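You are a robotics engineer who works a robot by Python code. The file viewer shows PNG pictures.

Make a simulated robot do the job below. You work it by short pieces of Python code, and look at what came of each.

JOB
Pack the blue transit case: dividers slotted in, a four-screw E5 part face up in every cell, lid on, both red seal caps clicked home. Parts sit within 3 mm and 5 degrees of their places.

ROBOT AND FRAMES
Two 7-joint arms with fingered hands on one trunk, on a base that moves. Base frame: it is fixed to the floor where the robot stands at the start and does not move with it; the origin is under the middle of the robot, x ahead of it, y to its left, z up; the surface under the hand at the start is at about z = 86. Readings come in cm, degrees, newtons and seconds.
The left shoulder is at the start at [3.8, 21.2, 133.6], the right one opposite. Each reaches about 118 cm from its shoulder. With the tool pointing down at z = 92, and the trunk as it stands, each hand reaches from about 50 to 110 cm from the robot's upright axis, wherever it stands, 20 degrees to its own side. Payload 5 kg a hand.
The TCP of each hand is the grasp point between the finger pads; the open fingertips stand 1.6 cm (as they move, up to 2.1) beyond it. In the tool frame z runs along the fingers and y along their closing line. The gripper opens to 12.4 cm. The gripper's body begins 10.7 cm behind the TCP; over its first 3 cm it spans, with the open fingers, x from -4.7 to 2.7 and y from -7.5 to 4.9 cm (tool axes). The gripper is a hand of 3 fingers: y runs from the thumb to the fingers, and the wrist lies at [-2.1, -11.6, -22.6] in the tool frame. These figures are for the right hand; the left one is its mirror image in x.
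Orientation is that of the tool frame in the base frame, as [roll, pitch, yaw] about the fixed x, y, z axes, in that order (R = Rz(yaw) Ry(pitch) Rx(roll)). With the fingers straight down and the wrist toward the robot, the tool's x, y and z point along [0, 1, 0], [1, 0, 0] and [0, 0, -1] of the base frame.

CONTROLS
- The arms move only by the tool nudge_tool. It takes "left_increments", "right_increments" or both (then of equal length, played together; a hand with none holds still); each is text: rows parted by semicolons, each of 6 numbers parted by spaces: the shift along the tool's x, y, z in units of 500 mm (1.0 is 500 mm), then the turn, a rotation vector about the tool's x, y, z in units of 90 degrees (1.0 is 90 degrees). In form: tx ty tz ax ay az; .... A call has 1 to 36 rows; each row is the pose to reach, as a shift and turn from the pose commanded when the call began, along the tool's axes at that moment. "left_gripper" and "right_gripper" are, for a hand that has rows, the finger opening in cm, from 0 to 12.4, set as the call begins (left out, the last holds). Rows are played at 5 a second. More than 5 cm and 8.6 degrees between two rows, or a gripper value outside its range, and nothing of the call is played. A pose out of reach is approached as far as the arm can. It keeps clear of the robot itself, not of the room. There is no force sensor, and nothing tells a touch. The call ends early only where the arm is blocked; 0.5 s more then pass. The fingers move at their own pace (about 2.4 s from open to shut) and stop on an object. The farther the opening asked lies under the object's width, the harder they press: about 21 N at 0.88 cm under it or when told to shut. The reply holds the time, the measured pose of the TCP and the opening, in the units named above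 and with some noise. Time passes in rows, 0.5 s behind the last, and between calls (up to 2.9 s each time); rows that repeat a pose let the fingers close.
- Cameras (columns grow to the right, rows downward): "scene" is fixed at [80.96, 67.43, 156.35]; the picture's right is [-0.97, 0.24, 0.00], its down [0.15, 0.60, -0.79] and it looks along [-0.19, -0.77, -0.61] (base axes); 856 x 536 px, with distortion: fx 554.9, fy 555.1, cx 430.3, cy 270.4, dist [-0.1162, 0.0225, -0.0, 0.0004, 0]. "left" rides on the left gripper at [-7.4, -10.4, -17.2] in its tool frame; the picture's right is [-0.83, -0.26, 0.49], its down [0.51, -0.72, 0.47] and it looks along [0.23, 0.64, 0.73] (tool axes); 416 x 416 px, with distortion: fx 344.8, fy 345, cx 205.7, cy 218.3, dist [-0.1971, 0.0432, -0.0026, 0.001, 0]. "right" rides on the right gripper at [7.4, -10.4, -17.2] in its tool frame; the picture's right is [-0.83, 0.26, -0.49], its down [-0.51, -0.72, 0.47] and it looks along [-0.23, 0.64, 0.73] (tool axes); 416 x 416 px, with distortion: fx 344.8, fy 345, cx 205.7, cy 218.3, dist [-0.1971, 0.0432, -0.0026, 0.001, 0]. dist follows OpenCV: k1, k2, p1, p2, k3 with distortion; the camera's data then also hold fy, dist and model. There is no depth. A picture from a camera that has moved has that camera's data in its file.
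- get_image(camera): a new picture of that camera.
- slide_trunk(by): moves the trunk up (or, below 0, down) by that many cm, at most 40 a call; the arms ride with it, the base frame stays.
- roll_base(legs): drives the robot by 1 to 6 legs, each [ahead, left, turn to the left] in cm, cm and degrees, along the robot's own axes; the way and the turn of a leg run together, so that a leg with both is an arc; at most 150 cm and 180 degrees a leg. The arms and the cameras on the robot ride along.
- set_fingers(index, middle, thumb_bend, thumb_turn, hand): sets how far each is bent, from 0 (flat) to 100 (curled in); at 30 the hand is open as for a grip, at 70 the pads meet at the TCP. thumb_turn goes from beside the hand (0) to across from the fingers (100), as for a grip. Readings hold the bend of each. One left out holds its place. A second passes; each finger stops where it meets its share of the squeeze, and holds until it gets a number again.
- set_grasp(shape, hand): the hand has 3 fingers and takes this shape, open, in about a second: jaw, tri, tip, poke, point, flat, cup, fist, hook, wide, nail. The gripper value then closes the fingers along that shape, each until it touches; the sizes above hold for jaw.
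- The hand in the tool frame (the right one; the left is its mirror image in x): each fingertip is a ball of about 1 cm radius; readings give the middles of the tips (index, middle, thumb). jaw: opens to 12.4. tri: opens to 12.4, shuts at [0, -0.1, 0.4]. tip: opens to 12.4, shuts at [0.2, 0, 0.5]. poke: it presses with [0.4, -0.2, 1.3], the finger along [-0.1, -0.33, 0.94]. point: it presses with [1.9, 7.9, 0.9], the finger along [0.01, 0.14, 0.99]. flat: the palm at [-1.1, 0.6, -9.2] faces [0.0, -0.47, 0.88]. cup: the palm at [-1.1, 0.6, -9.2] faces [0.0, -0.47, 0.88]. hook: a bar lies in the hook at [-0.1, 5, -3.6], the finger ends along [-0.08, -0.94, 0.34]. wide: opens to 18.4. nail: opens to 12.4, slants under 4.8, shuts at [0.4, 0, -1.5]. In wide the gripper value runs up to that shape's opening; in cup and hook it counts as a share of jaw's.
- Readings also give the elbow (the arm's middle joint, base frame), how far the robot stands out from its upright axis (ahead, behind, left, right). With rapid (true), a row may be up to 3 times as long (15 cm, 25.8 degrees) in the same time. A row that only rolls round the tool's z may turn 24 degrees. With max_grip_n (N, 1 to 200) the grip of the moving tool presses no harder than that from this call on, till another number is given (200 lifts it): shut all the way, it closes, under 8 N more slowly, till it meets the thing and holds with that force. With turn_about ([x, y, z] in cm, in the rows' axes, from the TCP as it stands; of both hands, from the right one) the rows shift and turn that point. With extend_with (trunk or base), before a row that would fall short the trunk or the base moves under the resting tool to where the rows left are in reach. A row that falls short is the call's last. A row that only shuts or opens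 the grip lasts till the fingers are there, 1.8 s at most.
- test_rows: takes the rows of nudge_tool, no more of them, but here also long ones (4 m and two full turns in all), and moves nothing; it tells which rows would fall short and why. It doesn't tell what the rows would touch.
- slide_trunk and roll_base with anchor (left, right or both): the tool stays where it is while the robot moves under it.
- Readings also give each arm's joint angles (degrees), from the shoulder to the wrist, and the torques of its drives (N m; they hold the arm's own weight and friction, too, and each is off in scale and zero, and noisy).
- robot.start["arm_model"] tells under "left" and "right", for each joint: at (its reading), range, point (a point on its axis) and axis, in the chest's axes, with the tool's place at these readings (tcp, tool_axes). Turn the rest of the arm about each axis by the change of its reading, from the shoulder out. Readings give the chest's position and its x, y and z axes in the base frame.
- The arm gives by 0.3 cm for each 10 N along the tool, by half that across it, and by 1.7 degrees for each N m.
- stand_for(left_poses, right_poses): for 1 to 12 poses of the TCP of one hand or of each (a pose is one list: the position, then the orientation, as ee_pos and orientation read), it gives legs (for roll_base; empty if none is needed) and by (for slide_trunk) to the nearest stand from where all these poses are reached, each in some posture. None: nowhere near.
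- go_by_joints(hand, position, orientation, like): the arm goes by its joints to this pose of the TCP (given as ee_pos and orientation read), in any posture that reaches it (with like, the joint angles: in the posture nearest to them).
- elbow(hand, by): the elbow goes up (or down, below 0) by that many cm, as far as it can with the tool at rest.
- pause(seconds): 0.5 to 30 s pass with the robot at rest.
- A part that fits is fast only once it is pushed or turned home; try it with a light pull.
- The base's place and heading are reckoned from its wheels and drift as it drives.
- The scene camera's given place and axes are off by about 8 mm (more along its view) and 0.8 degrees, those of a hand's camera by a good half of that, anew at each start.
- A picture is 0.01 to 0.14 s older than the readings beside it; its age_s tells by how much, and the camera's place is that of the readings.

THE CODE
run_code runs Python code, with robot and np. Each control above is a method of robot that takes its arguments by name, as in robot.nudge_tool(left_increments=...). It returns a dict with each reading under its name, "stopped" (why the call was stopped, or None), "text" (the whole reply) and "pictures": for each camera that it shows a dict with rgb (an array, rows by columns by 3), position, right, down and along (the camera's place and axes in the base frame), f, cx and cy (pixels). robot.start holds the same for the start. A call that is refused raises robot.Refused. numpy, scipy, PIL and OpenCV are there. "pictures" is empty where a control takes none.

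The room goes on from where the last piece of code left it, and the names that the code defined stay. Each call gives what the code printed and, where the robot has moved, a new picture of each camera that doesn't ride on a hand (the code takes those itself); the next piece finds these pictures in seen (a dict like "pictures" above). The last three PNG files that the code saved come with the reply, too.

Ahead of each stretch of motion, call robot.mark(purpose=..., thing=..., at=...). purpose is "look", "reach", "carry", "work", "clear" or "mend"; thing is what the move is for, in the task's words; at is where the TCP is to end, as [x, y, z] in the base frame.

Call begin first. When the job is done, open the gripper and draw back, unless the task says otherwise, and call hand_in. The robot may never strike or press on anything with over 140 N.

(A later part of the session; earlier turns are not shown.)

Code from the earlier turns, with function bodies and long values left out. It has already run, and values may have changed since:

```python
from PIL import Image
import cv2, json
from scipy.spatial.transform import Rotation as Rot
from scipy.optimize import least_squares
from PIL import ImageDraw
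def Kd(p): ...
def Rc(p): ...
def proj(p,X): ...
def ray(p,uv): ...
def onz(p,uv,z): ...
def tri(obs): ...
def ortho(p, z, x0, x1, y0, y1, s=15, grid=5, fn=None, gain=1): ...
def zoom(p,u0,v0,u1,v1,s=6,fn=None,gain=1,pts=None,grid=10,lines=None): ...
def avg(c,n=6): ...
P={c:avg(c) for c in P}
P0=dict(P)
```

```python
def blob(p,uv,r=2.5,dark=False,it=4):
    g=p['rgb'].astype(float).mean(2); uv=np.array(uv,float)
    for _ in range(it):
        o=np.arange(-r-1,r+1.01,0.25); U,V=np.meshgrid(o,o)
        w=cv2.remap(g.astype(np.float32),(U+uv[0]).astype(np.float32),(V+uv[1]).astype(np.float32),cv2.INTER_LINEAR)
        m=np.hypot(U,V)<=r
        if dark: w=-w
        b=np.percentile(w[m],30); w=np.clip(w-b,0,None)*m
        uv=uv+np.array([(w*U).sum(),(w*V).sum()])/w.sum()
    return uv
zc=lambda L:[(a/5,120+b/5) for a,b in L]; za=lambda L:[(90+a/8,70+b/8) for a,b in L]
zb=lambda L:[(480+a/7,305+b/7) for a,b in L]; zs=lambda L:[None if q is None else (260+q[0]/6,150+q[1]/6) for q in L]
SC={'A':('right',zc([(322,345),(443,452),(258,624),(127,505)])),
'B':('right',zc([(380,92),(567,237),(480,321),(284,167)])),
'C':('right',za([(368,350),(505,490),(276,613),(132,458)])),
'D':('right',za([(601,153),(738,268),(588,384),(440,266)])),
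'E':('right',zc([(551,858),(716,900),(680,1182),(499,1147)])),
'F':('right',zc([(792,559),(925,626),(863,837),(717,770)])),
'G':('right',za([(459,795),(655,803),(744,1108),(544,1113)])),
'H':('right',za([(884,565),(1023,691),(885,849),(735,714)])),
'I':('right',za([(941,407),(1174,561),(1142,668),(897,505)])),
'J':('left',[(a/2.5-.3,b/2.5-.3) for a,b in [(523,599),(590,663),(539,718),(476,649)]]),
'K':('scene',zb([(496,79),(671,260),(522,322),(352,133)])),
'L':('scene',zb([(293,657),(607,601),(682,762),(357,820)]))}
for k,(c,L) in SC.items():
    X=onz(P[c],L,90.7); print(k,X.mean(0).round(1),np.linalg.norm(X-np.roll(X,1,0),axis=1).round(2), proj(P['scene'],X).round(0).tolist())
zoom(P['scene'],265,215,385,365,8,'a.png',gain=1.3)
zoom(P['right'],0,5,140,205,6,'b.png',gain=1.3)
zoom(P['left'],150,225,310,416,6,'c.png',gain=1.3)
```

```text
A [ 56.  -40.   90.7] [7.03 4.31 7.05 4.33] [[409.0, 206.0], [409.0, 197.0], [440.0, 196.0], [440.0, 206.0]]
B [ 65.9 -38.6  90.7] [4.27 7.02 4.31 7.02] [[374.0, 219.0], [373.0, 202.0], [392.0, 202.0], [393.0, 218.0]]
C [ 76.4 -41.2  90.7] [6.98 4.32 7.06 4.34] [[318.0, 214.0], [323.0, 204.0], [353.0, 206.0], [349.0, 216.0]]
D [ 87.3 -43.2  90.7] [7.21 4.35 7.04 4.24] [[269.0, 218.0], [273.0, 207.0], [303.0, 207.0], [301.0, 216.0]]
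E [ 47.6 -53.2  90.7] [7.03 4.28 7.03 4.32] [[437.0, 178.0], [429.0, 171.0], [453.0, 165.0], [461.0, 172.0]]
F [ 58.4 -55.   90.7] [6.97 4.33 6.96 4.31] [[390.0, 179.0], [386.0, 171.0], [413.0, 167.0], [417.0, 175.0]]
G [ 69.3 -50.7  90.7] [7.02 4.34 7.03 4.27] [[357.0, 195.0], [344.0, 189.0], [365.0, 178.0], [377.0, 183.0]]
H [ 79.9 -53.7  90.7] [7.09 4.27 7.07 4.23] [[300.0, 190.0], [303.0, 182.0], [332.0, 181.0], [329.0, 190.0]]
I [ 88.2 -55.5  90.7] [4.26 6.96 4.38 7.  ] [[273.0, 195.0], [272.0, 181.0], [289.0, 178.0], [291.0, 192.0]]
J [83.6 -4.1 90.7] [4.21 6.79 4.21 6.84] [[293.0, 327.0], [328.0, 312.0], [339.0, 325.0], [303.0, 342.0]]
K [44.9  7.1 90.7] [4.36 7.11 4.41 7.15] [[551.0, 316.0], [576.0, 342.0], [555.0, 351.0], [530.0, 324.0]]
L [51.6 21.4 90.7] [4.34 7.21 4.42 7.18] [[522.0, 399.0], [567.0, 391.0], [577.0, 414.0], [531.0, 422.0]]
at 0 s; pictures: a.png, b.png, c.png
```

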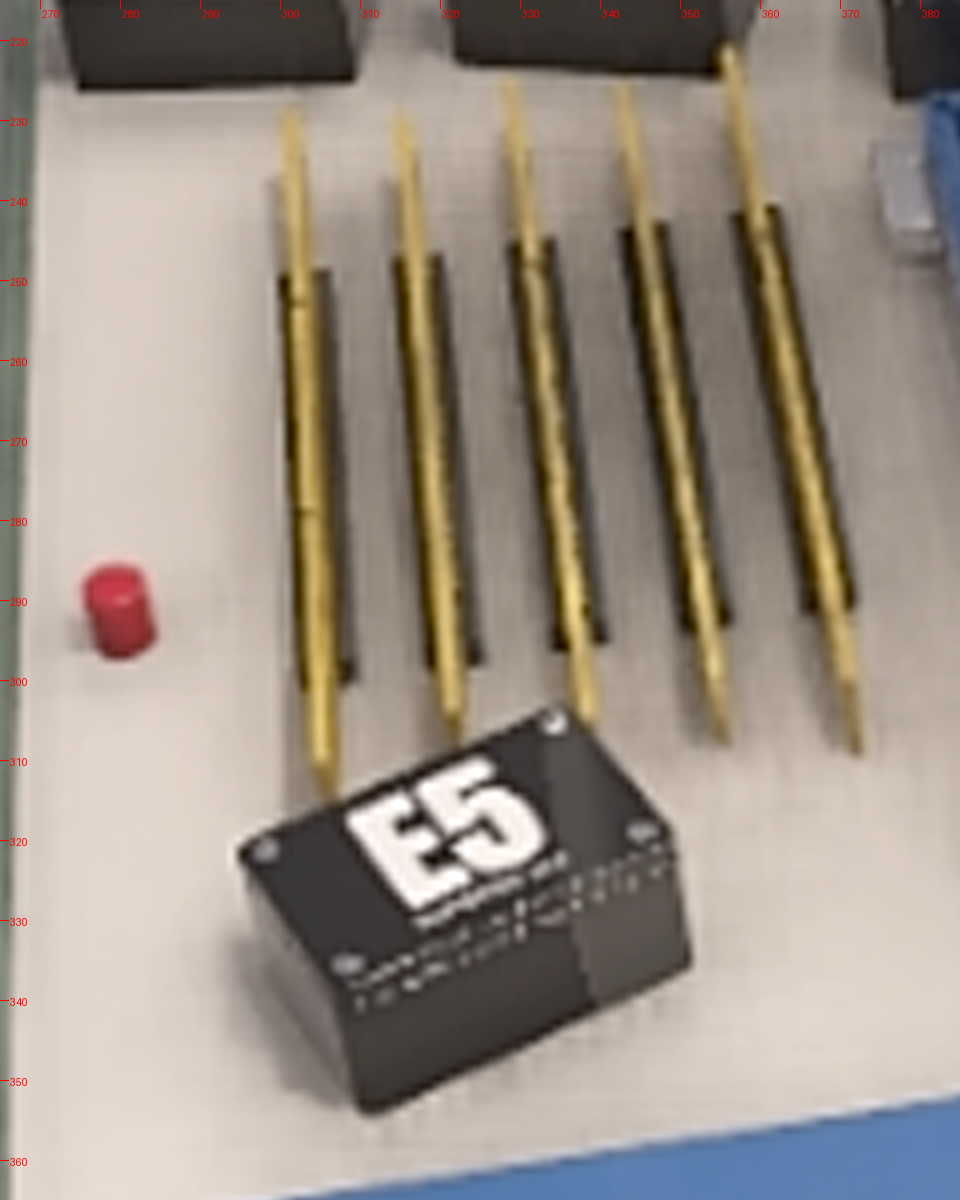

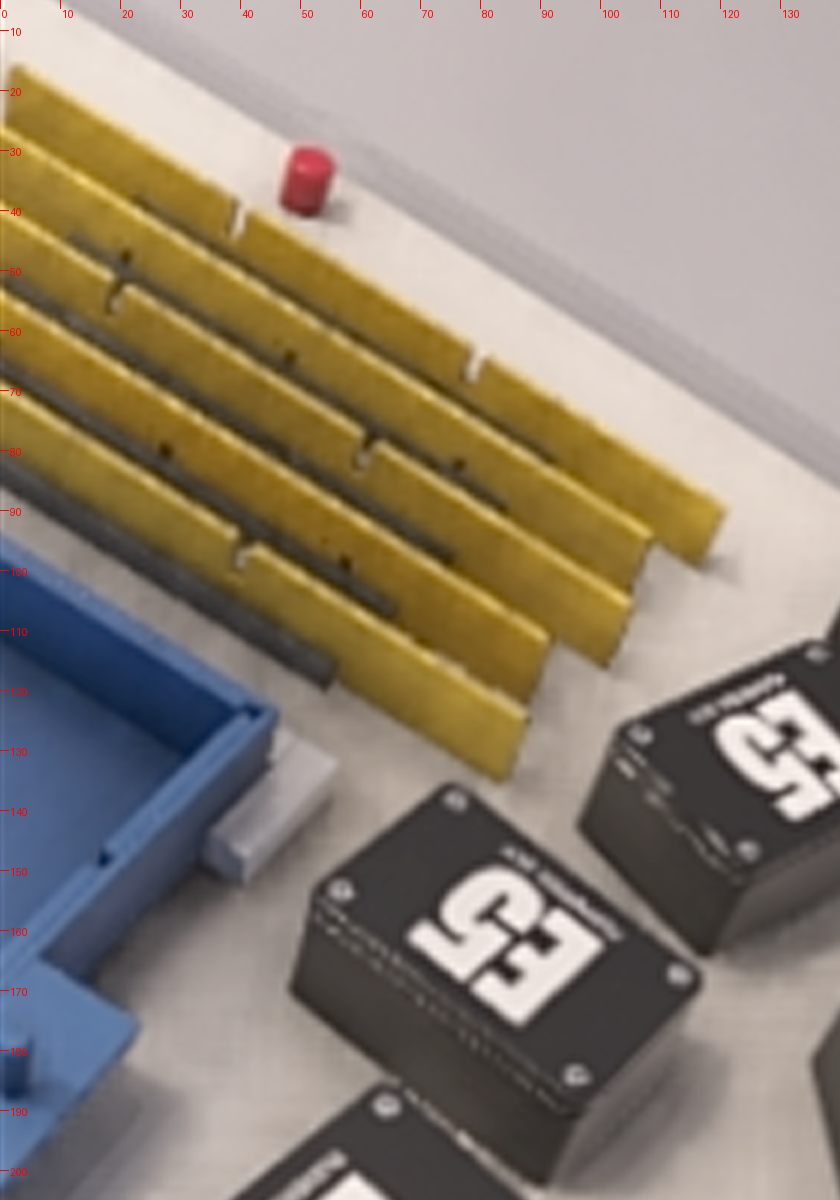

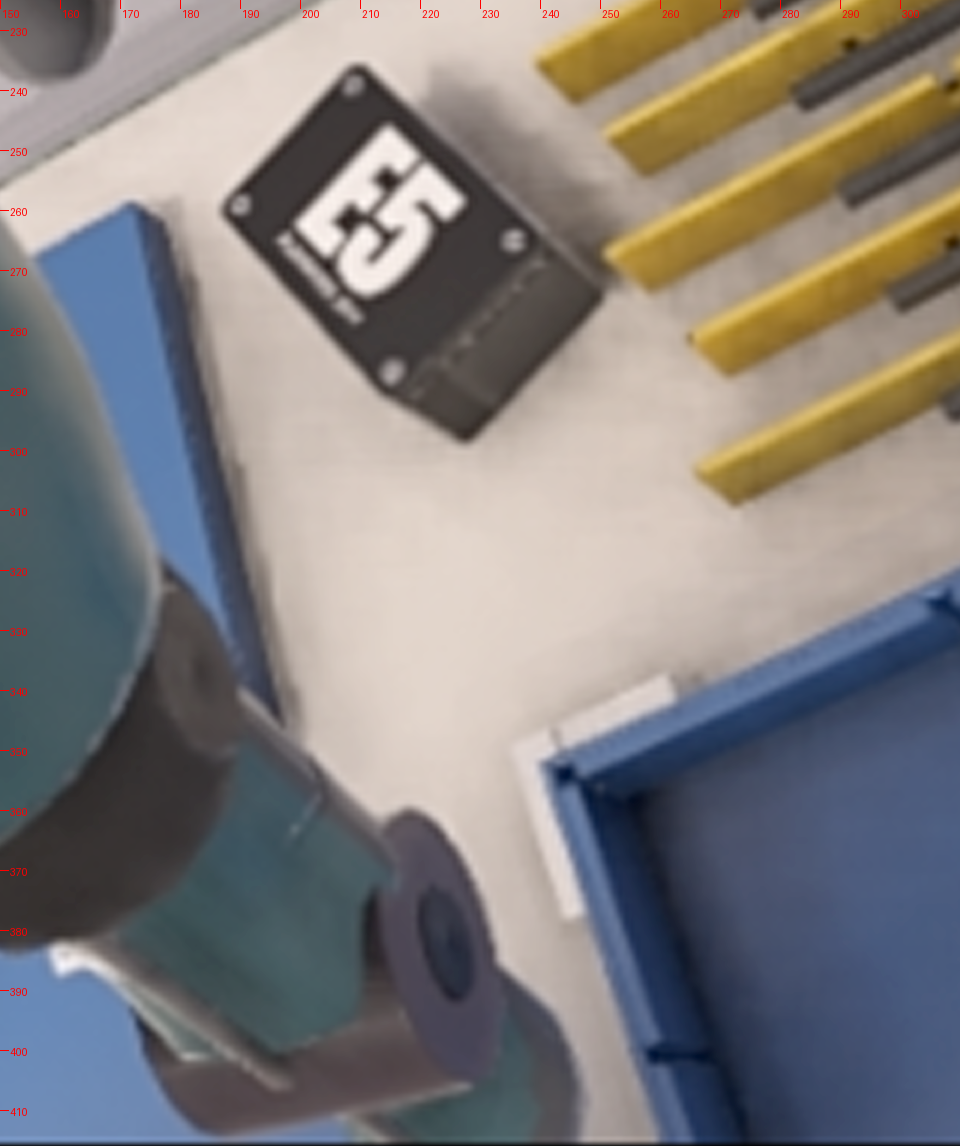

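```python
PIC={'s0':('scene',P0['scene']),'l0':('left',P0['left']),'r0':('right',P0['right'])}
W={}; PRI={}; OBS=[]
def addp(n,v,s=None):
    W[n]=float(v)
    if s is not None: PRI[n]=(float(v),s)
for c,(st,sr) in {'scene':(.55,.5),'left':(.28,.28),'right':(.28,.28)}.items():
    for i in range(3): addp(f'{c}_t{i}',0,st*(1.5 if i==2 else 1)); addp(f'{c}_r{i}',0,sr)
def fix(cam,p,w=None,pid=None):
    w=w or W; q=dict(p); R=Rc(p)
    U,_,Vt=np.linalg.svd(R); R=U@Vt
    t=np.array([w[f'{cam}_t{i}'] for i in range(3)]); r=np.radians([w[f'{cam}_r{i}'] for i in range(3)])
    if pid is not None and f'{pid}_t0' in w:
        t=t+[w[f'{pid}_t{i}'] for i in range(3)]; r=r+np.radians([w[f'{pid}_r{i}'] for i in range(3)])
    q['position']=p['position']+R.T@t; R2=Rot.from_rotvec(r).as_matrix().T@R
    q['right'],q['down'],q['along']=R2; return q
def C(pid,w=None): return fix(*PIC[pid],w,pid)
def loc(w,n,a,b,z):
    th=np.radians(w[n+'_a']); return np.array([w[n+'_x']+a*np.cos(th)-b*np.sin(th),w[n+'_y']+a*np.sin(th)+b*np.cos(th),z])
def addobj(n,x,y,a): addp(n+'_x',x,5); addp(n+'_y',y,5); addp(n+'_a',a,30)
def ob(pid,fn,uv,s=.4,tag=''): OBS.append((pid,fn,np.array(uv,float),s,tag))
def solve(free=None,verbose=True,obs=None):
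    obs=OBS if obs is None else obs
    names=list(W) if free is None else free
    by={}
    for o in obs: by.setdefault(o[0],[]).append(o)
    def res(x,raw=False):
        w=dict(W); w.update(zip(names,x)); out=[]; rr=[]
        for pid,L in by.items():
            e=proj(C(pid,w),np.array([o[1](w) for o in L]))-np.array([o[2] for o in L])
            out.append((e/np.array([o[3] for o in L])[:,None]).ravel()); rr+= [(pid,o[4],k) for o,k in zip(L,e)]
        if raw: return rr
        out.append(np.array([(w[n]-PRI[n][0])/PRI[n][1] for n in names if n in PRI]))
        return np.concatenate(out)
    s=least_squares(res,[W[n] for n in names],loss='soft_l1',f_scale=2,diff_step=None)
    W.update(zip(names,map(float,s.x))); rr=res(s.x,True)
    global SD
    SD=dict(zip(names,np.sqrt(np.diag(np.linalg.pinv(s.jac.T@s.jac)))))
    if verbose:
        for pid in by: print(pid,len(by[pid]),'rms',np.sqrt(np.mean([k@k/2 for a,b,k in rr if a==pid])).round(2),end='; ')
        print('\nworst',[(a,b,k.round(1).tolist()) for a,b,k in sorted(rr,key=lambda t:-t[2]@t[2])[:6]])
def show(*pre):
    print(', '.join(f'{n}={W[n]:.2f}±{SD.get(n,0):.2f}' for n in W if any(n.startswith(q) for q in pre)))
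addp('zs',90.7,1);addp('sa',3.5,.3);addp('sb',2.15,.3);addp('zt',86.2,1)
SG=[(1,1),(1,-1),(-1,-1),(-1,1)]
def scr(n,k): return lambda w: loc(w,n,SG[k][0]*w['sa'],SG[k][1]*w['sb'],w['zs'])
def obscr(pid,n,uv,r=2.2,s=.3,ref=True):
    p=C(pid); uv=blob(p,uv,r) if ref else np.array(uv)
    X=onz(p,uv,W['zs']); k=int(np.argmin([np.linalg.norm(scr(n,k)(W)-X) for k in range(4)]))
    ob(pid,scr(n,k),uv,s,f'{n}{k}')
for n,(c,L) in SC.items():
    X=onz(P0[c],L,90.7); d=X-np.roll(X,1,0); d=d[np.argmax(np.linalg.norm(d,axis=1))]
    addobj(n,*X.mean(0)[:2],(np.degrees(np.arctan2(d[1],d[0]))+90)%180-90)
    for uv in L: obscr(c[0]+'0',n,uv,r=2.6 if n in 'AEFKLB' else 2.2)
# scene screws, clicked
for n,L in {'A':[(917,291),(1102,289)],'B':[(705,369),(821,363),(705,268),(818,264)],'C':[(373,345),(553,353),(583,294),(405,285)],'D':[(83,364),(267,358),(285,298),(108,303)],
 'E':[(1087,124),(1233,90),(1037,84)],'F':[(806,130),(968,104)],'G':[(727,161)],'H':[(272,200),(441,197),(288,150),(458,148)],'I':[(107,228),(215,214),(103,151),(207,136)]}.items():
    for uv in zs(L): obscr('s0',n,uv,ref=False,s=.45) if False else SC.setdefault('_s',[]).append((n,uv))
z2=lambda a,b:(265+a/8,215+b/8)
for q in [(264,849),(554,721),(642,831),(348,963)]: SC['_s'].append(('J',z2(*q)))
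for n,uv in SC.pop('_s'):
    X=onz(C('s0'),uv,90.7)+([0.8,-2.6,0] if n!='J' else [1,-1.5,0])*np.array([-1 if n!='J' else 1,-1,1])*0
    # match by shifted picture place
    pr=np.array([proj(C('s0'),scr(n,k)(W)) for k in range(4)])+[4.5,-7]
    k=int(np.argmin(np.linalg.norm(pr-uv,axis=1))); ob('s0',scr(n,k),uv,.45,f'{n}{k}')
# dividers (local a axis = +x normal, b along y)
addp('zd',89,1);addp('Ll',13,1);addp('Ls',12,1);addp('py',8.6,.5);addp('px',5.9,.5)
for i in range(5): addobj(f'd{i}',73+3*i,-22,0)
def dv(i,b,z='zd'):
    return lambda w: loc(w,f'd{i}',0,(b*(w['Ll'] if i%2==0 else w['Ls']) if abs(b)==1 else b*w['py']),w[z])
zl=lambda a,b:(225+a/6,130+b/6); zr=lambda a,b:(a/6,5+b/6); zl2=lambda a,b:(150+a/6,225+b/6)
for i,q in {4:(86,631),3:(153,705),2:(153,822),1:(241,908),0:(244,1040)}.items(): ob('l0',dv(i,1),zl(*q),.5,f'd{i}+')
for i,q in {4:(1027,90),3:(1063,189)}.items(): ob('l0',dv(i,-1),zl(*q),.5,f'd{i}-')
for i,q in {4:(390,453),2:(494,642),0:(605,856)}.items(): ob('l0',dv(i,.5),zl(*q),.5,f'd{i}n+')
for i,q in {4:(707,276),2:(833,451),0:(975,651)}.items(): ob('l0',dv(i,-.5),zl(*q),.5,f'd{i}n-')
for i,q in {4:(727,510),3:(653,537),2:(634,600),1:(552,637),0:(530,714)}.items(): ob('r0',dv(i,-1),zr(*q),.5,f'd{i}-')
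ob('r0',dv(4,1),zr(14,64),.5,'d4+')
for i,q in {4:(482,349),2:(372,437),0:(246,538)}.items(): ob('r0',dv(i,-.5),zr(*q),.5,f'd{i}n-')
for i,q in {4:(242,204),2:(122,279)}.items(): ob('r0',dv(i,.5),zr(*q),.5,f'd{i}n+')
for i,q in {4:(290,108),3:(403,113),2:(512,80),1:(623,84),0:(729,46)}.items(): ob('s0',dv(i,-1),z2(*q),.6,f'd{i}-')
for i,q in {4:(321,762),3:(451,705),1:(717,703),0:(848,678)}.items(): ob('s0',dv(i,1),z2(*q),1.,f'd{i}+')
for i,q in {4:(299,302),2:(532,265),0:(762,232)}.items(): ob('s0',dv(i,-.5),z2(*q),.5,f'd{i}n-')
ob('s0',dv(4,.5),z2(307,512),.5,'d4n+')
for i,q in {4:(126,674),3:(198,747),2:(201,862),1:(279,947),0:(286,1076)}.items(): ob('l0',dv(i,1,'zt'),zl(*q),1.2,f'd{i}b')
for i,q in {4:(703,568),2:(610,668),0:(507,782)}.items(): ob('r0',dv(i,-1,'zt'),zr(*q),1.2,f'd{i}b')
# case
addobj('case',56.5,-16.5,-1);addp('hx',12.6,1);addp('hy',13.6,1);addp('zc',89.5,1)
def cc(a,b): return lambda w: loc(w,'case',a*w['hx'],b*w['hy'],w['zc'])
z3=lambda a,b:(360+a/7,190+b/7)
for s_,q in {(1,-1):(145,258),(-1,-1):(942,155),(-1,1):(1254,703),(1,1):(291,853)}.items(): ob('s0',cc(*s_),z3(*q),.5,f'case{s_}')
ob('l0',cc(1,1),zl2(540,764),.5,'case11'); ob('r0',cc(1,-1),zr(279,712),.5,'case1-1')
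addobj('cap1',88,-17.5,0); addp('zk',88.2,1)
ck=lambda n:(lambda w: loc(w,n,0,0,w['zk']))
ob('s0',ck('cap1'),z2(116,586),.5,'cap');ob('l0',ck('cap1'),zl(310,355),.5,'cap');ob('r0',ck('cap1'),zr(311,163),.5,'cap')
solve(); show('scene','left','right'); show('z','s','L','p','h','case','cap'); show('d'); show(*[n+'_' for n in 'ABCDEFGHIJKL'])
```

```text
r0 52 rms 0.6; l0 24 rms 0.26; s0 58 rms 0.58; 
worst [('s0', 'd1+', [-0.3, -4.4]), ('r0', 'D0', [-0.9, 2.7]), ('r0', 'D1', [-1.4, 2.3]), ('r0', 'I0', [-1.3, 2.3]), ('s0', 'K1', [-0.0, 2.6]), ('r0', 'I3', [-1.0, 2.3])]
scene_t0=0.71±0.43, scene_r0=-0.44±0.11, scene_t1=0.86±0.39, scene_r1=-0.84±0.18, scene_t2=0.46±0.65, scene_r2=0.57±0.15, left_t0=0.03±0.23, left_r0=-0.16±0.23, left_t1=0.10±0.23, left_r1=0.12±0.22, left_t2=-0.66±0.31, left_r2=0.23±0.19, right_t0=0.20±0.25, right_r0=-0.68±0.19, right_t1=-0.27±0.26, right_r1=-0.18±0.16, right_t2=0.41±0.32, right_r2=0.35±0.17
scene_t0=0.71±0.43, scene_r0=-0.44±0.11, scene_t1=0.86±0.39, scene_r1=-0.84±0.18, scene_t2=0.46±0.65, scene_r2=0.57±0.15, zs=90.41±0.31, sa=3.50±0.02, sb=2.15±0.02, zt=86.23±0.34, L_x=52.92±0.31, L_y=22.70±0.37, L_a=-2.80±0.41, zd=88.95±0.31, Ll=13.37±0.08, Ls=12.35±0.08, py=8.83±0.07, px=5.90±0.50, case_x=56.51±0.27, case_y=-16.70±0.24, case_a=-1.52±0.26, hx=12.66±0.09, hy=13.73±0.09, zc=89.66±0.31, cap1_x=90.79±0.37, cap1_y=-17.45±0.28, cap1_a=0.00±30.00, zk=88.00±0.33
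d0_x=73.98±0.30, d0_y=-22.07±0.24, d0_a=-1.20±0.29, d1_x=76.93±0.32, d1_y=-22.17±0.25, d1_a=-1.28±0.34, d2_x=79.95±0.32, d2_y=-22.20±0.25, d2_a=-1.46±0.31, d3_x=82.89±0.34, d3_y=-22.29±0.26, d3_a=-1.51±0.31, d4_x=85.87±0.35, d4_y=-22.36±0.26, d4_a=-1.48±0.28
A_x=56.16±0.29, A_y=-40.23±0.24, A_a=-13.11±0.35, B_x=66.00±0.30, B_y=-38.91±0.25, B_a=80.75±0.38, C_x=76.36±0.33, C_y=-41.54±0.26, C_a=-20.01±0.46, D_x=87.28±0.37, D_y=-43.77±0.29, D_a=-12.69±0.76, E_x=47.66±0.30, E_y=-53.31±0.28, E_a=14.15±0.34, F_x=58.39±0.31, F_y=-55.18±0.29, F_a=3.66±0.37, G_x=69.20±0.32, G_y=-50.96±0.28, G_a=36.46±0.43, H_x=79.61±0.35, H_y=-54.09±0.30, H_a=-13.06±0.45, I_x=88.00±0.39, I_y=-56.00±0.33, I_a=-90.08±0.77, J_x=83.46±0.34, J_y=-3.96±0.28, J_a=21.02±0.37, K_x=46.47±0.30, K_y=8.62±0.33, K_a=-77.89±0.56, L_x=52.92±0.31, L_y=22.70±0.37, L_a=-2.80±0.41
at 0 s; pictures: none, as the robot has not moved
```

```python
def blob(p,uv,r=2.5,**k):
    g=p['rgb'].astype(np.float32).mean(2); uv=np.array(uv,float)
    o=np.arange(-r*1.5-2,r*1.5+2.01,0.2); U,V=np.meshgrid(o,o)
    w=cv2.remap(g,(U+uv[0]).astype(np.float32),(V+uv[1]).astype(np.float32),cv2.INTER_CUBIC)
    w=np.minimum(w,170)
    k=int(r*1.25/.2)*2+1
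    op=cv2.morphologyEx(w,cv2.MORPH_OPEN,cv2.getStructuringElement(cv2.MORPH_ELLIPSE,(k,k)))
    t=w-op; c=np.zeros(2)
    for _ in range(3):
        m=np.hypot(U-c[0],V-c[1])<=r; ww=np.clip(t-0.3*t[m].max(),0,None)*m
        c=np.array([(ww*U).sum(),(ww*V).sum()])/ww.sum()
    return uv+c
OBS[:]=[o for o in OBS if not (o[4][0] in 'ABCDEFGHIJKL' and o[3]==.3) and not(o[0]=='s0' and o[4]=='d1+')]
for n,(c,L) in SC.items():
    for uv in L:
        b=blob(P0[c],uv,2.6 if n in 'AEFKLB' else 2.2)
        if np.linalg.norm(b-uv)>.5: print(n,(b-uv).round(2))
        obscr(c[0]+'0',n,(b+uv)/2 if np.linalg.norm(b-uv)<.7 else uv,ref=False)
solve(); show('scene','left','right'); show('z','sa','sb','L','p','h','case','cap'); show('d'); show(*[n+'_' for n in 'ABCDEFGHIJKL'])
ortho(C('s0'),W['zc'],38,95,-40,35,s=18,fn='a.png',gain=1.2)
```

```text
D [0.69 0.95]
I [-0.05  0.53]
I [-0.19  0.57]
s0 57 rms 0.25; l0 24 rms 0.26; r0 52 rms 0.21; 
worst [('r0', 'd4b', [-0.8, 0.5]), ('s0', 'd0-', [-0.7, 0.3]), ('s0', 'd4+', [-0.0, -0.8]), ('s0', 'E3', [-0.0, -0.8]), ('l0', 'd4n+', [0.2, 0.7]), ('l0', 'd4+', [-0.7, 0.1])]
scene_t0=0.56±0.41, scene_r0=-0.51±0.11, scene_t1=0.59±0.37, scene_r1=-0.88±0.17, scene_t2=0.16±0.63, scene_r2=0.47±0.14, left_t0=0.01±0.23, left_r0=-0.00±0.22, left_t1=-0.03±0.22, left_r1=-0.07±0.21, left_t2=-0.67±0.31, left_r2=0.08±0.18, right_t0=0.01±0.23, right_r0=-0.12±0.15, right_t1=-0.08±0.23, right_r1=0.19±0.15, right_t2=0.58±0.33, right_r2=0.34±0.16
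zs=90.58±0.30, sa=3.49±0.02, sb=2.14±0.01, zt=86.47±0.33, L_x=53.05±0.30, L_y=22.67±0.36, L_a=-2.83±0.40, zd=89.16±0.30, Ll=13.36±0.08, Ls=12.34±0.08, py=8.83±0.07, px=5.90±0.50, case_x=56.73±0.27, case_y=-16.75±0.23, case_a=-1.44±0.25, hx=12.69±0.09, hy=13.73±0.09, zc=89.82±0.31, cap1_x=91.08±0.36, cap1_y=-17.42±0.26, cap1_a=0.00±30.00, zk=88.23±0.32
d0_x=74.25±0.30, d0_y=-22.09±0.23, d0_a=-1.12±0.29, d1_x=77.20±0.31, d1_y=-22.19±0.24, d1_a=-1.19±0.34, d2_x=80.23±0.32, d2_y=-22.20±0.24, d2_a=-1.34±0.31, d3_x=83.17±0.33, d3_y=-22.28±0.25, d3_a=-1.37±0.30, d4_x=86.17±0.34, d4_y=-22.35±0.25, d4_a=-1.35±0.27
A_x=56.39±0.28, A_y=-40.30±0.23, A_a=-12.84±0.33, B_x=66.24±0.29, B_y=-38.95±0.23, B_a=80.99±0.37, C_x=76.65±0.32, C_y=-41.56±0.25, C_a=-20.31±0.41, D_x=87.54±0.36, D_y=-43.66±0.27, D_a=-11.71±0.46, E_x=47.95±0.29, E_y=-53.32±0.26, E_a=14.22±0.32, F_x=58.68±0.30, F_y=-55.15±0.27, F_a=3.75±0.36, G_x=69.52±0.31, G_y=-50.96±0.26, G_a=36.52±0.42, H_x=80.02±0.34, H_y=-54.07±0.28, H_a=-12.96±0.44, I_x=88.28±0.37, I_y=-55.91±0.30, I_a=-89.33±0.51, J_x=83.70±0.32, J_y=-3.96±0.27, J_a=21.17±0.35, K_x=46.67±0.28, K_y=8.77±0.31, K_a=-77.26±0.45, L_x=53.05±0.30, L_y=22.67±0.36, L_a=-2.83±0.40
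at 0 s; pictures: a.png
```

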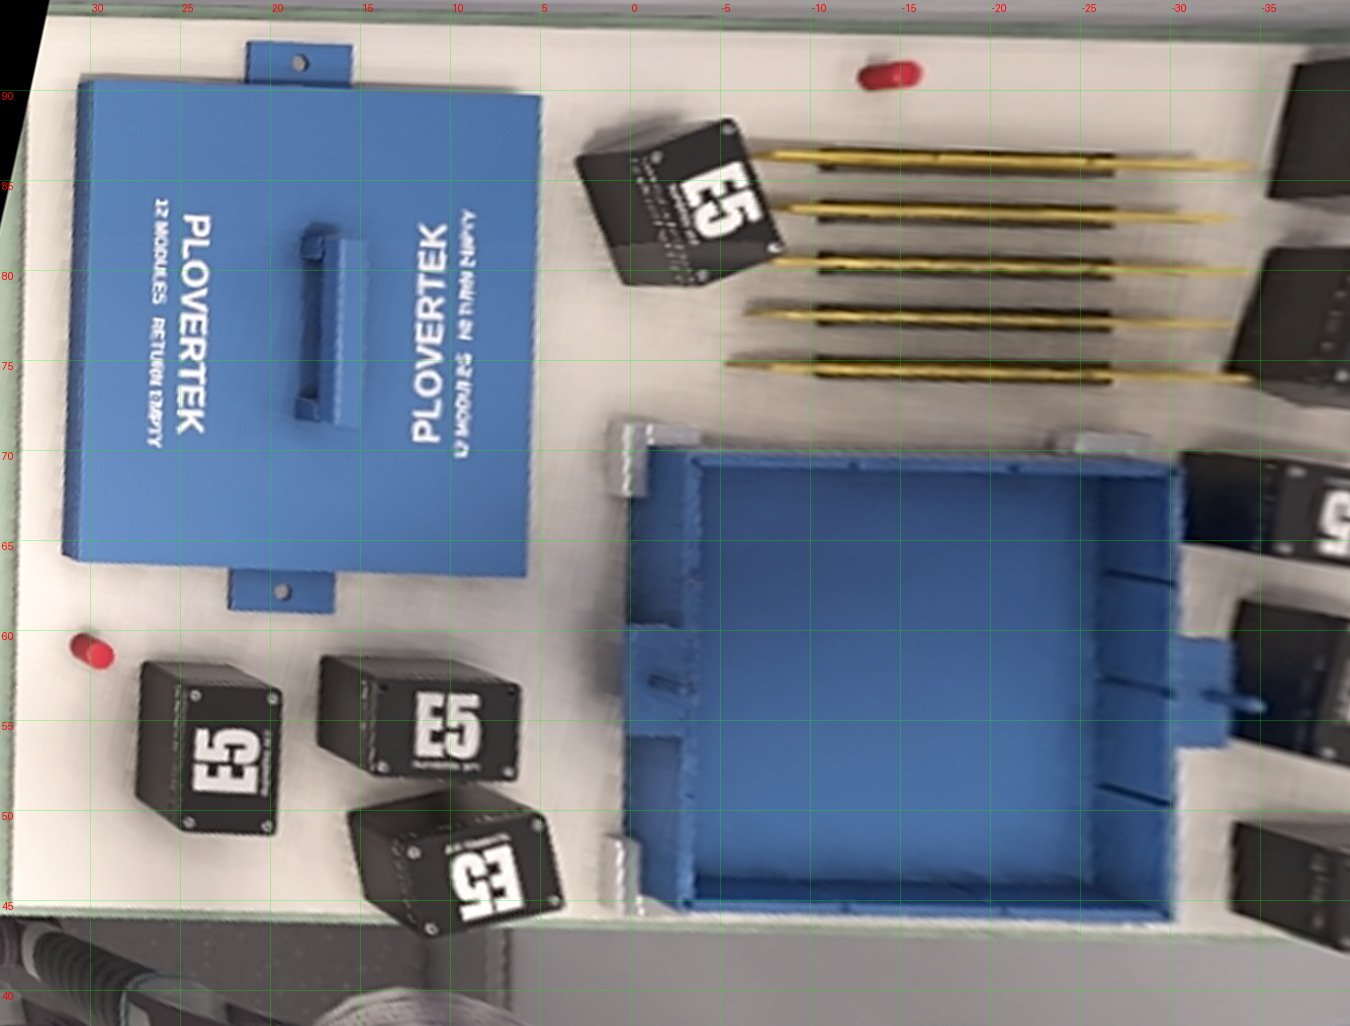

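```python
s0,r0,l0=C('s0'),C('r0'),C('l0')
# room corner: vertical line seen from scene and right
def hdir(p,uvs):
    v=ray(p,uvs); return p['position'][:2],np.degrees(np.arctan2(v[:,1],v[:,0]))
a=hdir(s0,[(228,2),(248,100),(262,165)]); b=hdir(r0,[(415,18),(330,100)]); print(a,b)
A_=np.radians(a[1].mean());B_=np.radians(b[1].mean())
t=np.linalg.solve(np.array([[np.cos(A_),-np.cos(B_)],[np.sin(A_),-np.sin(B_)]]),b[0]-a[0]); print('corner',a[0]+t[0]*np.array([np.cos(A_),np.sin(A_)]))
ortho(s0,W['zt'],80,105,-70,40,s=12,fn='a.png',gain=1.2)
ortho(l0,W['zt'],80,105,-45,20,s=18,fn='b.png',gain=1.2)
Image.fromarray(P0['scene']['rgb']).resize((1712,1072),Image.LANCZOS).save('c.png')
def Rpsi(psi,lean=0,pitch=0):
    # psi: heading of tool y; lean: about tool y; pitch: about tool x
    R0=np.array([[0,1,0],[1,0,0],[0,0,-1.]]).T
    return Rot.from_euler('z',psi,degrees=True).as_matrix()@R0@Rot.from_euler('y',lean,degrees=True).as_matrix()@Rot.from_euler('x',pitch,degrees=True).as_matrix()
def meas(r,h): return np.array(r[h+'_ee_pos'],float),Rot.from_euler('xyz',r[h+'_orientation'],degrees=True).as_matrix()
LAST=robot.start
CMD={h:(meas(LAST,h)[0],Rpsi(0)) for h in ['left','right']}
AM=robot.start['arm_model']
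def FK(h,q,r=None,pts=False):
    r=r or LAST; m=AM[h]; R=np.eye(3); t=np.zeros(3); Ps=[]
    for i in range(7):
        p=np.array(m['point'][i]); Ri=Rot.from_rotvec(np.array(m['axis'][i])/np.linalg.norm(m['axis'][i])*np.radians(q[i]-m['at'][i])).as_matrix()
        Ps.append(R@p+t); t=t+R@(p-Ri@p); R=R@Ri
    Ch=np.array(r['chest axes']).T; c=np.array(r['chest position'])
    out=(c+Ch@(R@np.array(m['tcp'])+t),Ch@R@np.array(m['tool_axes']).T)
    return out+(np.array(Ps)@Ch.T+c,) if pts else out
def IK(h,pos,R,q0=None):
    q0=np.array(LAST[h+'_joint angles'] if q0 is None else q0,float); rg=np.array(AM[h]['range'])
    def f(q):
        p,Rq=FK(h,q); return np.r_[p-pos,np.degrees(Rot.from_matrix(Rq@R.T).as_rotvec())*.5,(q-q0)*.002,.02*((q-rg.mean(1))/(rg[:,1]-rg[:,0])*2)**4*5]
    s=least_squares(f,np.clip(q0,rg[:,0]+.1,rg[:,1]-.1),bounds=(rg[:,0],rg[:,1])); return s.x,np.linalg.norm(s.fun[:6])
for h,L in {'right':[((74,-22,89),-1,0),((50,-17,90),-1,0),((60,-12,90),89,0),((60,-21,90),89,0),((48,-53,90),104,0),((69,-51,90),126,0),((69,-51,90),-53,0),((88,-56,90),90,0),((87.5,-44,90),78,0),((91,-17,88),90,0),((91,-17,88),90,20),((91,-17,88),90,-20),((47.5,-25,92),-1,0)],
 'left':[((45,8,103),-40,0),((46.7,8.8,90),-77,0),((47.5,-8,92),-91,0),((53,22.7,90),-93,0),((83.7,-4,90),-69,0),((77,18,91),-91,0),((57,-17,96),-1,0)]}.items():
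    for p,psi,ln in L:
        q,e=IK(h,np.array(p),Rpsi(psi,ln)); Ps=FK(h,q,pts=True)[2]; print(h,p,psi,ln,q.round(0),round(e,2),'elbow',Ps[3].round(0),'wrist',Ps[5].round(0))
```

```text
(array([80.4693603 , 67.79310166]), array([-84.02646666, -84.05897977, -84.09707822])) (array([ 34.40924251, -46.02373235]), array([-20.3146748 , -20.34482859]))
corner [ 94.63096948 -68.33598241]
right (74, -22, 89) -1 0 [ 38.  16. -11. 103.  12. -85.  15.] 0.0 elbow [ 24. -34.  92.] wrist [ 62. -24. 112.]
right (50, -17, 90) -1 0 [ 14.  19. -14. 137.   5. -95.  24.] 0.0 elbow [  6. -36.  88.] wrist [ 38. -19. 113.]
right (60, -12, 90) 89 0 [ 40.  23. -18. 105.  65. -98. -53.] 0.0 elbow [ 25. -39.  94.] wrist [ 62. -24. 113.]
right (60, -21, 90) 89 0 [  38.   29.  -12.  103.   71. -100.  -59.] 0.0 elbow [ 23. -44.  96.] wrist [ 62. -33. 113.]
right (48, -53, 90) 104 0 [  20.   54.    7.   94.   91. -108.  -95.] 0.0 elbow [  9. -60. 106.] wrist [ 53. -64. 113.]
right (69, -51, 90) 126 0 [  67.   43.  -35.   53.   83. -115. -123.] 0.0 elbow [ 34. -53. 113.] wrist [ 78. -59. 113.]
right (69, -51, 90) -53 0 [ 34.  27.   3. 101.  -1. -95.  47.] 0.0 elbow [ 20. -43.  94.] wrist [ 60. -43. 113.]
right (88, -56, 90) 90 0 [  88.   27.    2.    9.   39.  -92. -119.] 5.98 elbow [ 45. -43. 124.] wrist [ 83. -64. 114.]
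right (87.5, -44, 90) 78 0 [  87.   21.    7.   10.   36.  -89. -103.] 0.33 elbow [ 47. -39. 122.] wrist [ 87. -56. 113.]
right (91, -17, 88) 90 0 [  87.    4.    4.   10.   34.  -85. -100.] 0.24 elbow [ 50. -25. 121.] wrist [ 93. -29. 111.]
right (91, -17, 88) 90 20 [ 88.   4.  -0.   9.  37. -93. -89.] 6.13 elbow [ 50. -25. 122.] wrist [ 93. -28. 111.]
right (91, -17, 88) 90 -20 [ 64.  10. -10.  54.  51. -82. -94.] 0.0 elbow [ 41. -29. 105.] wrist [ 85. -29. 110.]
right (47.5, -25, 92) -1 0 [  9.  27.  -3. 141.  16. -93.  23.] 0.0 elbow [  2. -42.  91.] wrist [ 36. -27. 115.]
left (45, 8, 103) -40 0 [ 61.  54. -55. 144.  49. -78.  38.] 0.4 elbow [ 27.  58. 113.] wrist [ 38.  17. 126.]
left (46.7, 8.8, 90) -77 0 [ 47.  52. -51. 127.  68. -63. -18.] 0.0 elbow [ 22.  57. 108.] wrist [ 46.  21. 113.]
left (47.5, -8, 92) -91 0 [ 56.  30. -58. 119.  65. -75. -21.] 0.0 elbow [ 33.  42. 102.] wrist [ 50.   4. 115.]
left (53, 22.7, 90) -93 0 [ 34.  45. -20. 112.  82. -88. -57.] 0.0 elbow [ 18.  54. 101.] wrist [ 56.  34. 113.]
left (83.7, -4, 90) -69 0 [ 68.  12. -42.  64.  62. -72. -39.] 0.0 elbow [ 43.  28. 107.] wrist [ 82.   8. 113.]
left (77, 18, 91) -91 0 [ 62.  27. -31.  72.  76. -91. -68.] 0.0 elbow [ 37.  41. 105.] wrist [ 79.  30. 114.]
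left (57, -17, 96) -1 0 [  68.   12.  -73.  113.   19. -105.   77.] 0.0 elbow [ 42.  28. 105.] wrist [ 45. -15. 119.]
at 0 s; pictures: a.png, b.png, c.png
```

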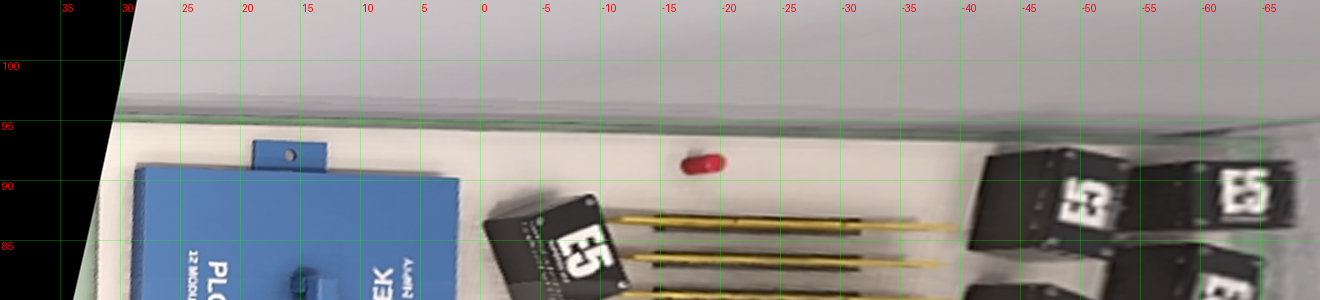

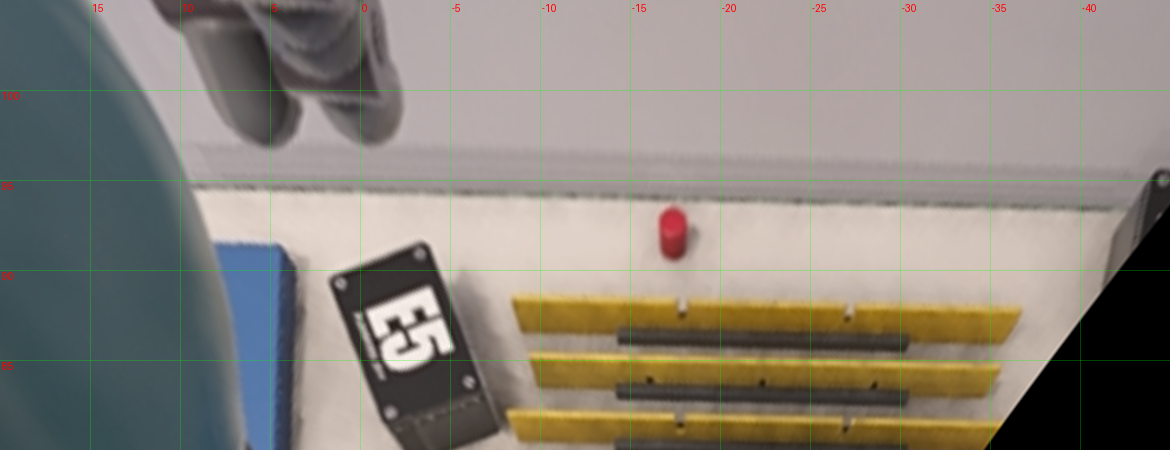

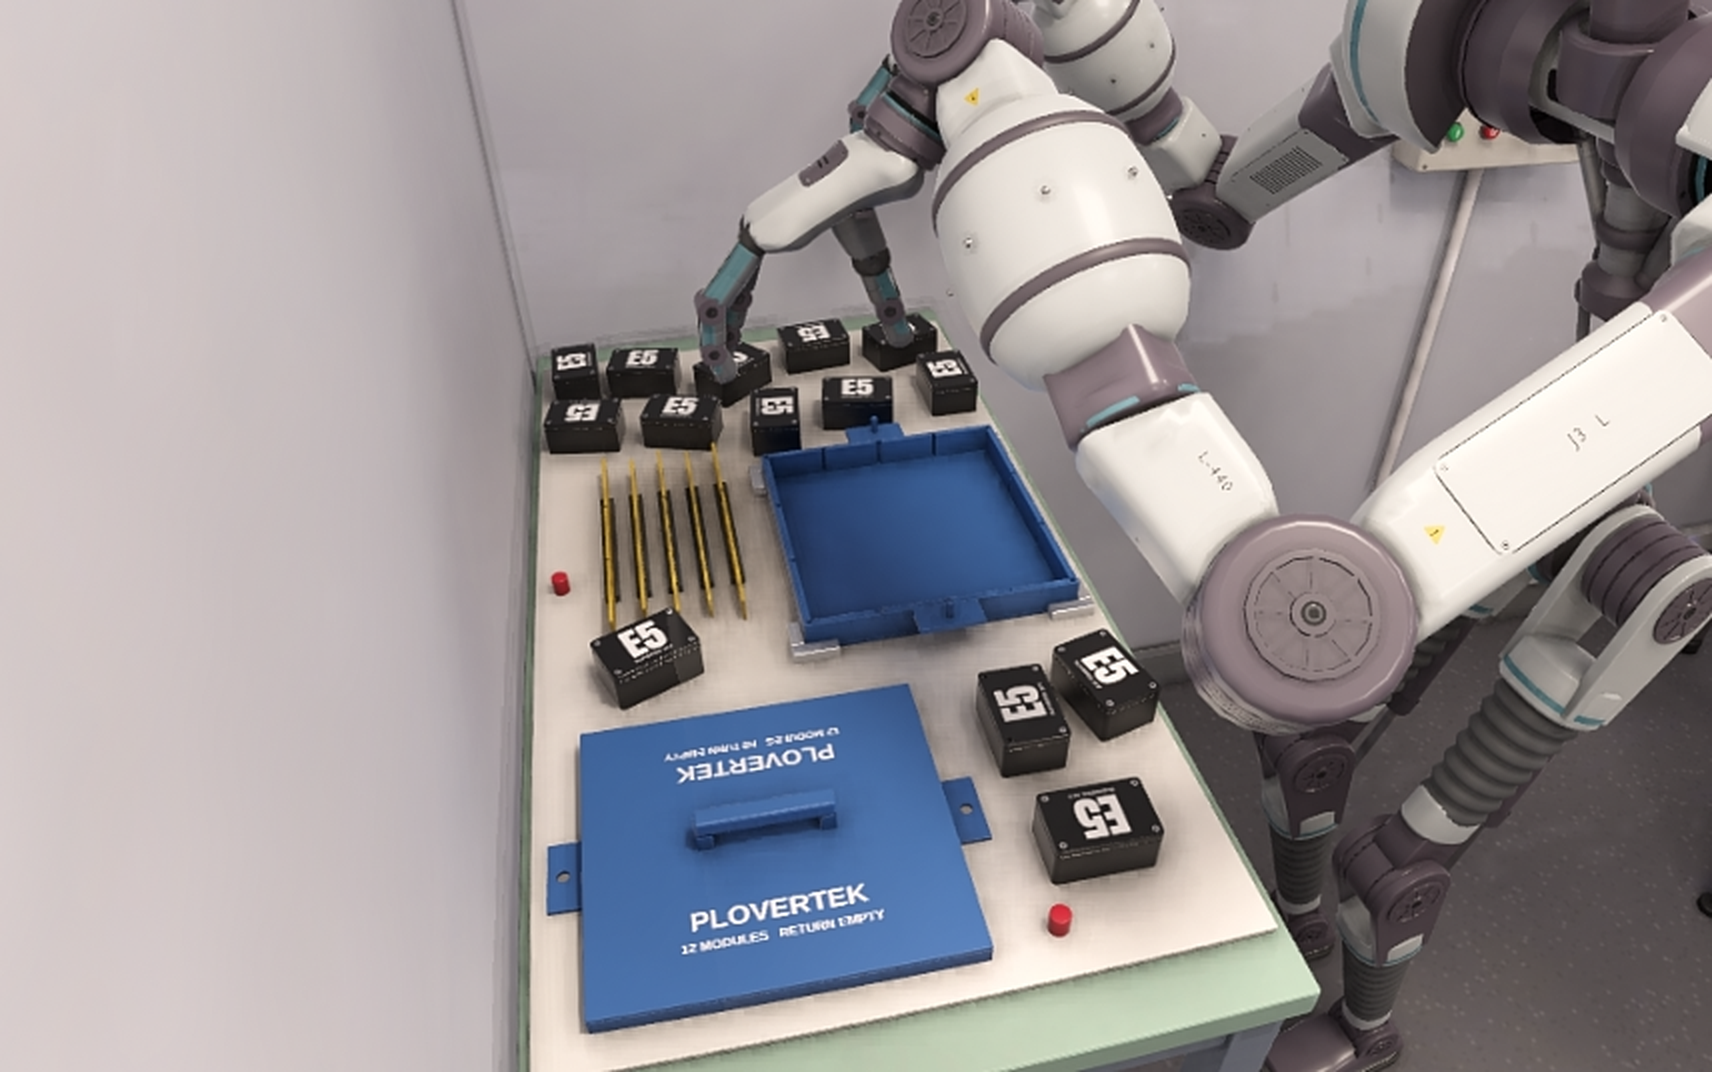

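```python
def dense(wps,rad=4.):
    # wps: [(pos,R,speed cm/row)], corners rounded
    R0=wps[0][1]; V=[np.r_[w[0],np.degrees(Rot.from_matrix(w[1]@R0.T).as_rotvec())] for w in wps]
    def ln(a,b): return max(np.linalg.norm((a-b)[:3]),np.linalg.norm((a-b)[3:])*.5,1e-6)
    pts=[V[0]]; sp=[wps[1][2]]
    def seg(b,s):
        a=pts[-1]; n=max(2,int(ln(a,b)/.05))
        for t in np.linspace(0,1,n)[1:]: pts.append(a+(b-a)*t); sp.append(s)
    for i in range(1,len(V)-1):
        r=wps[i][3] if len(wps[i])>3 else rad
        l1,l2=ln(V[i-1],V[i]),ln(V[i],V[i+1]); r1=min(r,l1*(.5 if i>1 else .9)); r2=min(r,l2*(.5 if i<len(V)-2 else .9))
        a=V[i]+(V[i-1]-V[i])*r1/l1; b=V[i]+(V[i+1]-V[i])*r2/l2; seg(a,wps[i][2])
        for t in np.linspace(0,1,80)[1:]: pts.append((1-t)**2*a+2*t*(1-t)*V[i]+t*t*b); sp.append(wps[i][2]*(1-t)+wps[i+1][2]*t)
    seg(V[-1],wps[-1][2]); pts=np.array(pts); sp=np.array(sp)
    d=np.diff(pts,axis=0); ds=np.maximum(np.maximum(np.linalg.norm(d[:,:3],axis=1),np.linalg.norm(d[:,3:],axis=1)*.55),1e-9)
    v=sp.astype(float).copy(); v[0]=min(v[0],.5); v[-1]=min(v[-1],.3); acc=1.4
    for i in range(1,len(v)): v[i]=min(v[i],np.sqrt(v[i-1]**2+2*acc*ds[i-1]))
    for i in range(len(v)-2,-1,-1): v[i]=min(v[i],np.sqrt(v[i+1]**2+2*acc*ds[i]))
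    T=np.r_[0,np.cumsum(ds/(.5*(v[1:]+v[:-1])))]
    return pts,T,R0
def sample(D,n):
    pts,T,R0=D; ts=np.linspace(0,T[-1],n+1)[1:]
    Q=np.stack([np.interp(ts,T,pts[:,k]) for k in range(6)],1)
    return [(q[:3],Rot.from_rotvec(np.radians(q[3:])).as_matrix()@R0) for q in Q]
def rows(h,poses):
    p0,R0=CMD[h]
    return '; '.join(' '.join(f'{v:.6f}' for v in np.r_[R0.T@(p-p0)/50,Rot.from_matrix(R0.T@R).as_rotvec()/(np.pi/2)]) for p,R in poses)
def wp(p,psi=None,v=4.3,r=4.,lean=0,pitch=0):
    return (np.array(p,float),psi if isinstance(psi,np.ndarray) else Rpsi(psi,lean,pitch),v,r)
LOG=[]
def rep(r,hs=('left','right')):
    for h in hs:
        p,R=meas(r,h); e=np.degrees(Rot.from_matrix(R@CMD[h][1].T).as_rotvec())
        print(f"{h} t={r['time']} pos {p} err {(p-CMD[h][0]).round(2)} rot {e.round(2)} gap {r[h+'_finger_gap']} elbow {r[h+'_elbow']} q {r[h+'_joint angles']}")
    if r['stopped']: print('STOPPED',r['stopped'])
def go(left=None,right=None,lg=None,rg=None,hold=0,test=False,quiet=False,nmin=1,**kw):
    global LAST
    D={h:dense([CMD[h]+(1,)]+L) for h,L in (('left',left),('right',right)) if L}
    n=max(nmin,max(int(np.ceil(d[1][-1])) for d in D.values()))
    PS={h:sample(d,n) for h,d in D.items()}
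    for h in PS: PS[h]+= [PS[h][-1]]*hold
    n+=hold
    if test:
        k=np.unique(np.linspace(0,n-1,min(n,36)).round().astype(int))
        print(n,'rows',robot.test_rows(**{h+'_increments':rows(h,[PS[h][i] for i in k]) for h in PS})['text'][:600]); return
    assert n<=36,n
    a={h+'_increments':rows(h,PS[h]) for h in PS}
    if lg is not None: a['left_gripper']=lg
    if rg is not None: a['right_gripper']=rg
    r=robot.nudge_tool(**a,**kw); LAST=r; LOG.append(r)
    for h in PS: CMD[h]=PS[h][-1]
    if not quiet or r['stopped']: rep(r,list(PS))
    if r['stopped']: raise RuntimeError(r['text'])
    return r
def grip(h,g,n=1,**kw):
    global LAST
    r=robot.nudge_tool(**{h+'_increments':'; '.join(['0 0 0 0 0 0']*n),h+'_gripper':g},**kw); LAST=r; LOG.append(r); rep(r,[h]); print('tips',r[h+'_fingertips'],r[h+'_bend']); return r
RD={}
def snap(cam,pid,n=4):
    rs=[robot.get_image(camera=cam) for i in range(n)]; ps=[r['pictures'][cam] for r in rs]
    p=dict(ps[-1]); p['rgb']=np.mean([q['rgb'].astype(float) for q in ps],0).round().astype(np.uint8)
    PIC[pid]=(cam,p); RD[pid]=LAST
    if cam!='scene':
        for i in range(3): addp(f'{pid}_t{i}',0,.04); addp(f'{pid}_r{i}',0,.08)
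    return C(pid)
def full(pid,fn,s=2.6,**k):
    p=C(pid); h,w=p['rgb'].shape[:2]; return zoom(p,0,0,w,h,s,fn,grid=20,**k)
Lw=[wp((51,10,104),-50)]; Rw=[wp((57,-33,106),-1.2)]
go(Lw,Rw,test=True)
robot.mark(purpose='reach',thing='long divider',at=[74.3,-22.1,89.1])
r=go(Lw,Rw,rg=1.6); print(r['text'])
snap('left','l1');snap('right','r1');snap('scene','s1')
full('l1','a.png');full('r1','b.png')
```

```text
10 rows every row is in reach
left fingertips at the last pose, as now bent (base frame): [[54.8, 4.0, 103.7], [56.7, 5.6, 103.6], [46.3, 15.6, 103.9]]
right fingertips at the last pose, as now bent (base frame): [[64.1, -32.3, 105.6], [64.1, -34.8, 105.5], [49.8, -32.9, 105.8]]
left t=2.5 pos [ 50.98  10.15 104.05] err [-0.02  0.15  0.05] rot [ 0.04 -0.36 -0.  ] gap 12.38 elbow [26.15, 57.46, 112.07] q [57.6, 52.7, -45.4, 135.1, 60.6, -75.0, 17.2]
right t=2.5 pos [ 57.01 -33.01 106.03] err [ 0.01 -0.01  0.03] rot [ 0.1 -0.  -0. ] gap 1.74 elbow [15.76, -56.52, 103.57] q [31.6, 48.1, -4.2, 132.0, 41.4, -96.4, 33.4]
time: 2.5
left_ee_pos: [50.98, 10.15, 104.05]
left_orientation: [179.8, -0.3, 40.0]
left_finger_gap: 12.38
left_shape: jaw
left_bend: [30.0, 30.0, 30.0, 97.0]
left_fingertips: [[-0.97, 7.15, 0.39], [1.61, 7.06, 0.45], [-0.02, -7.19, 0.2]]
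left_joint angles: [57.6, 52.7, -45.4, 135.1, 60.6, -75.0, 17.2]
left_joint torques: [15.29, 14.48, 10.07, 4.24, 0.11, 1.62, 0.26]
left_elbow: [26.15, 57.46, 112.07]
right_ee_pos: [57.01, -33.01, 106.03]
right_orientation: [180.0, -0.1, 88.8]
right_finger_gap: 1.74
right_shape: jaw
right_bend: [70.0, 66.0, 65.0, 100.0]
right_fingertips: [[0.81, 1.33, 0.34], [-1.47, 1.56, 0.43], [0.08, -1.42, 0.23]]
right_joint angles: [31.6, 48.1, -4.2, 132.0, 41.4, -96.4, 33.4]
right_joint torques: [25.75, 24.33, 17.25, 5.25, -0.17, 0.85, -0.05]
right_elbow: [15.76, -56.52, 103.57]
left joints allow a turn about the tool's z of: [210.0, -60.0]
right joints allow a turn about the tool's z of: [30.0, -230.0]
trunk travel left (down, up): [-52.0, 4.3]
robot x, y, heading: [-0.48, 0.01, 0.1]
stands out: [63.8, 26.0, 66.8, 66.3]
chest position: [1.83, -0.02, 134.21]
chest axes: [[0.9607, -0.0001, -0.2775], [0.0001, 1.0, 0.0], [0.2775, 0.0, 0.9607]]
at 2 s; pictures: scene, a.png, b.png
```

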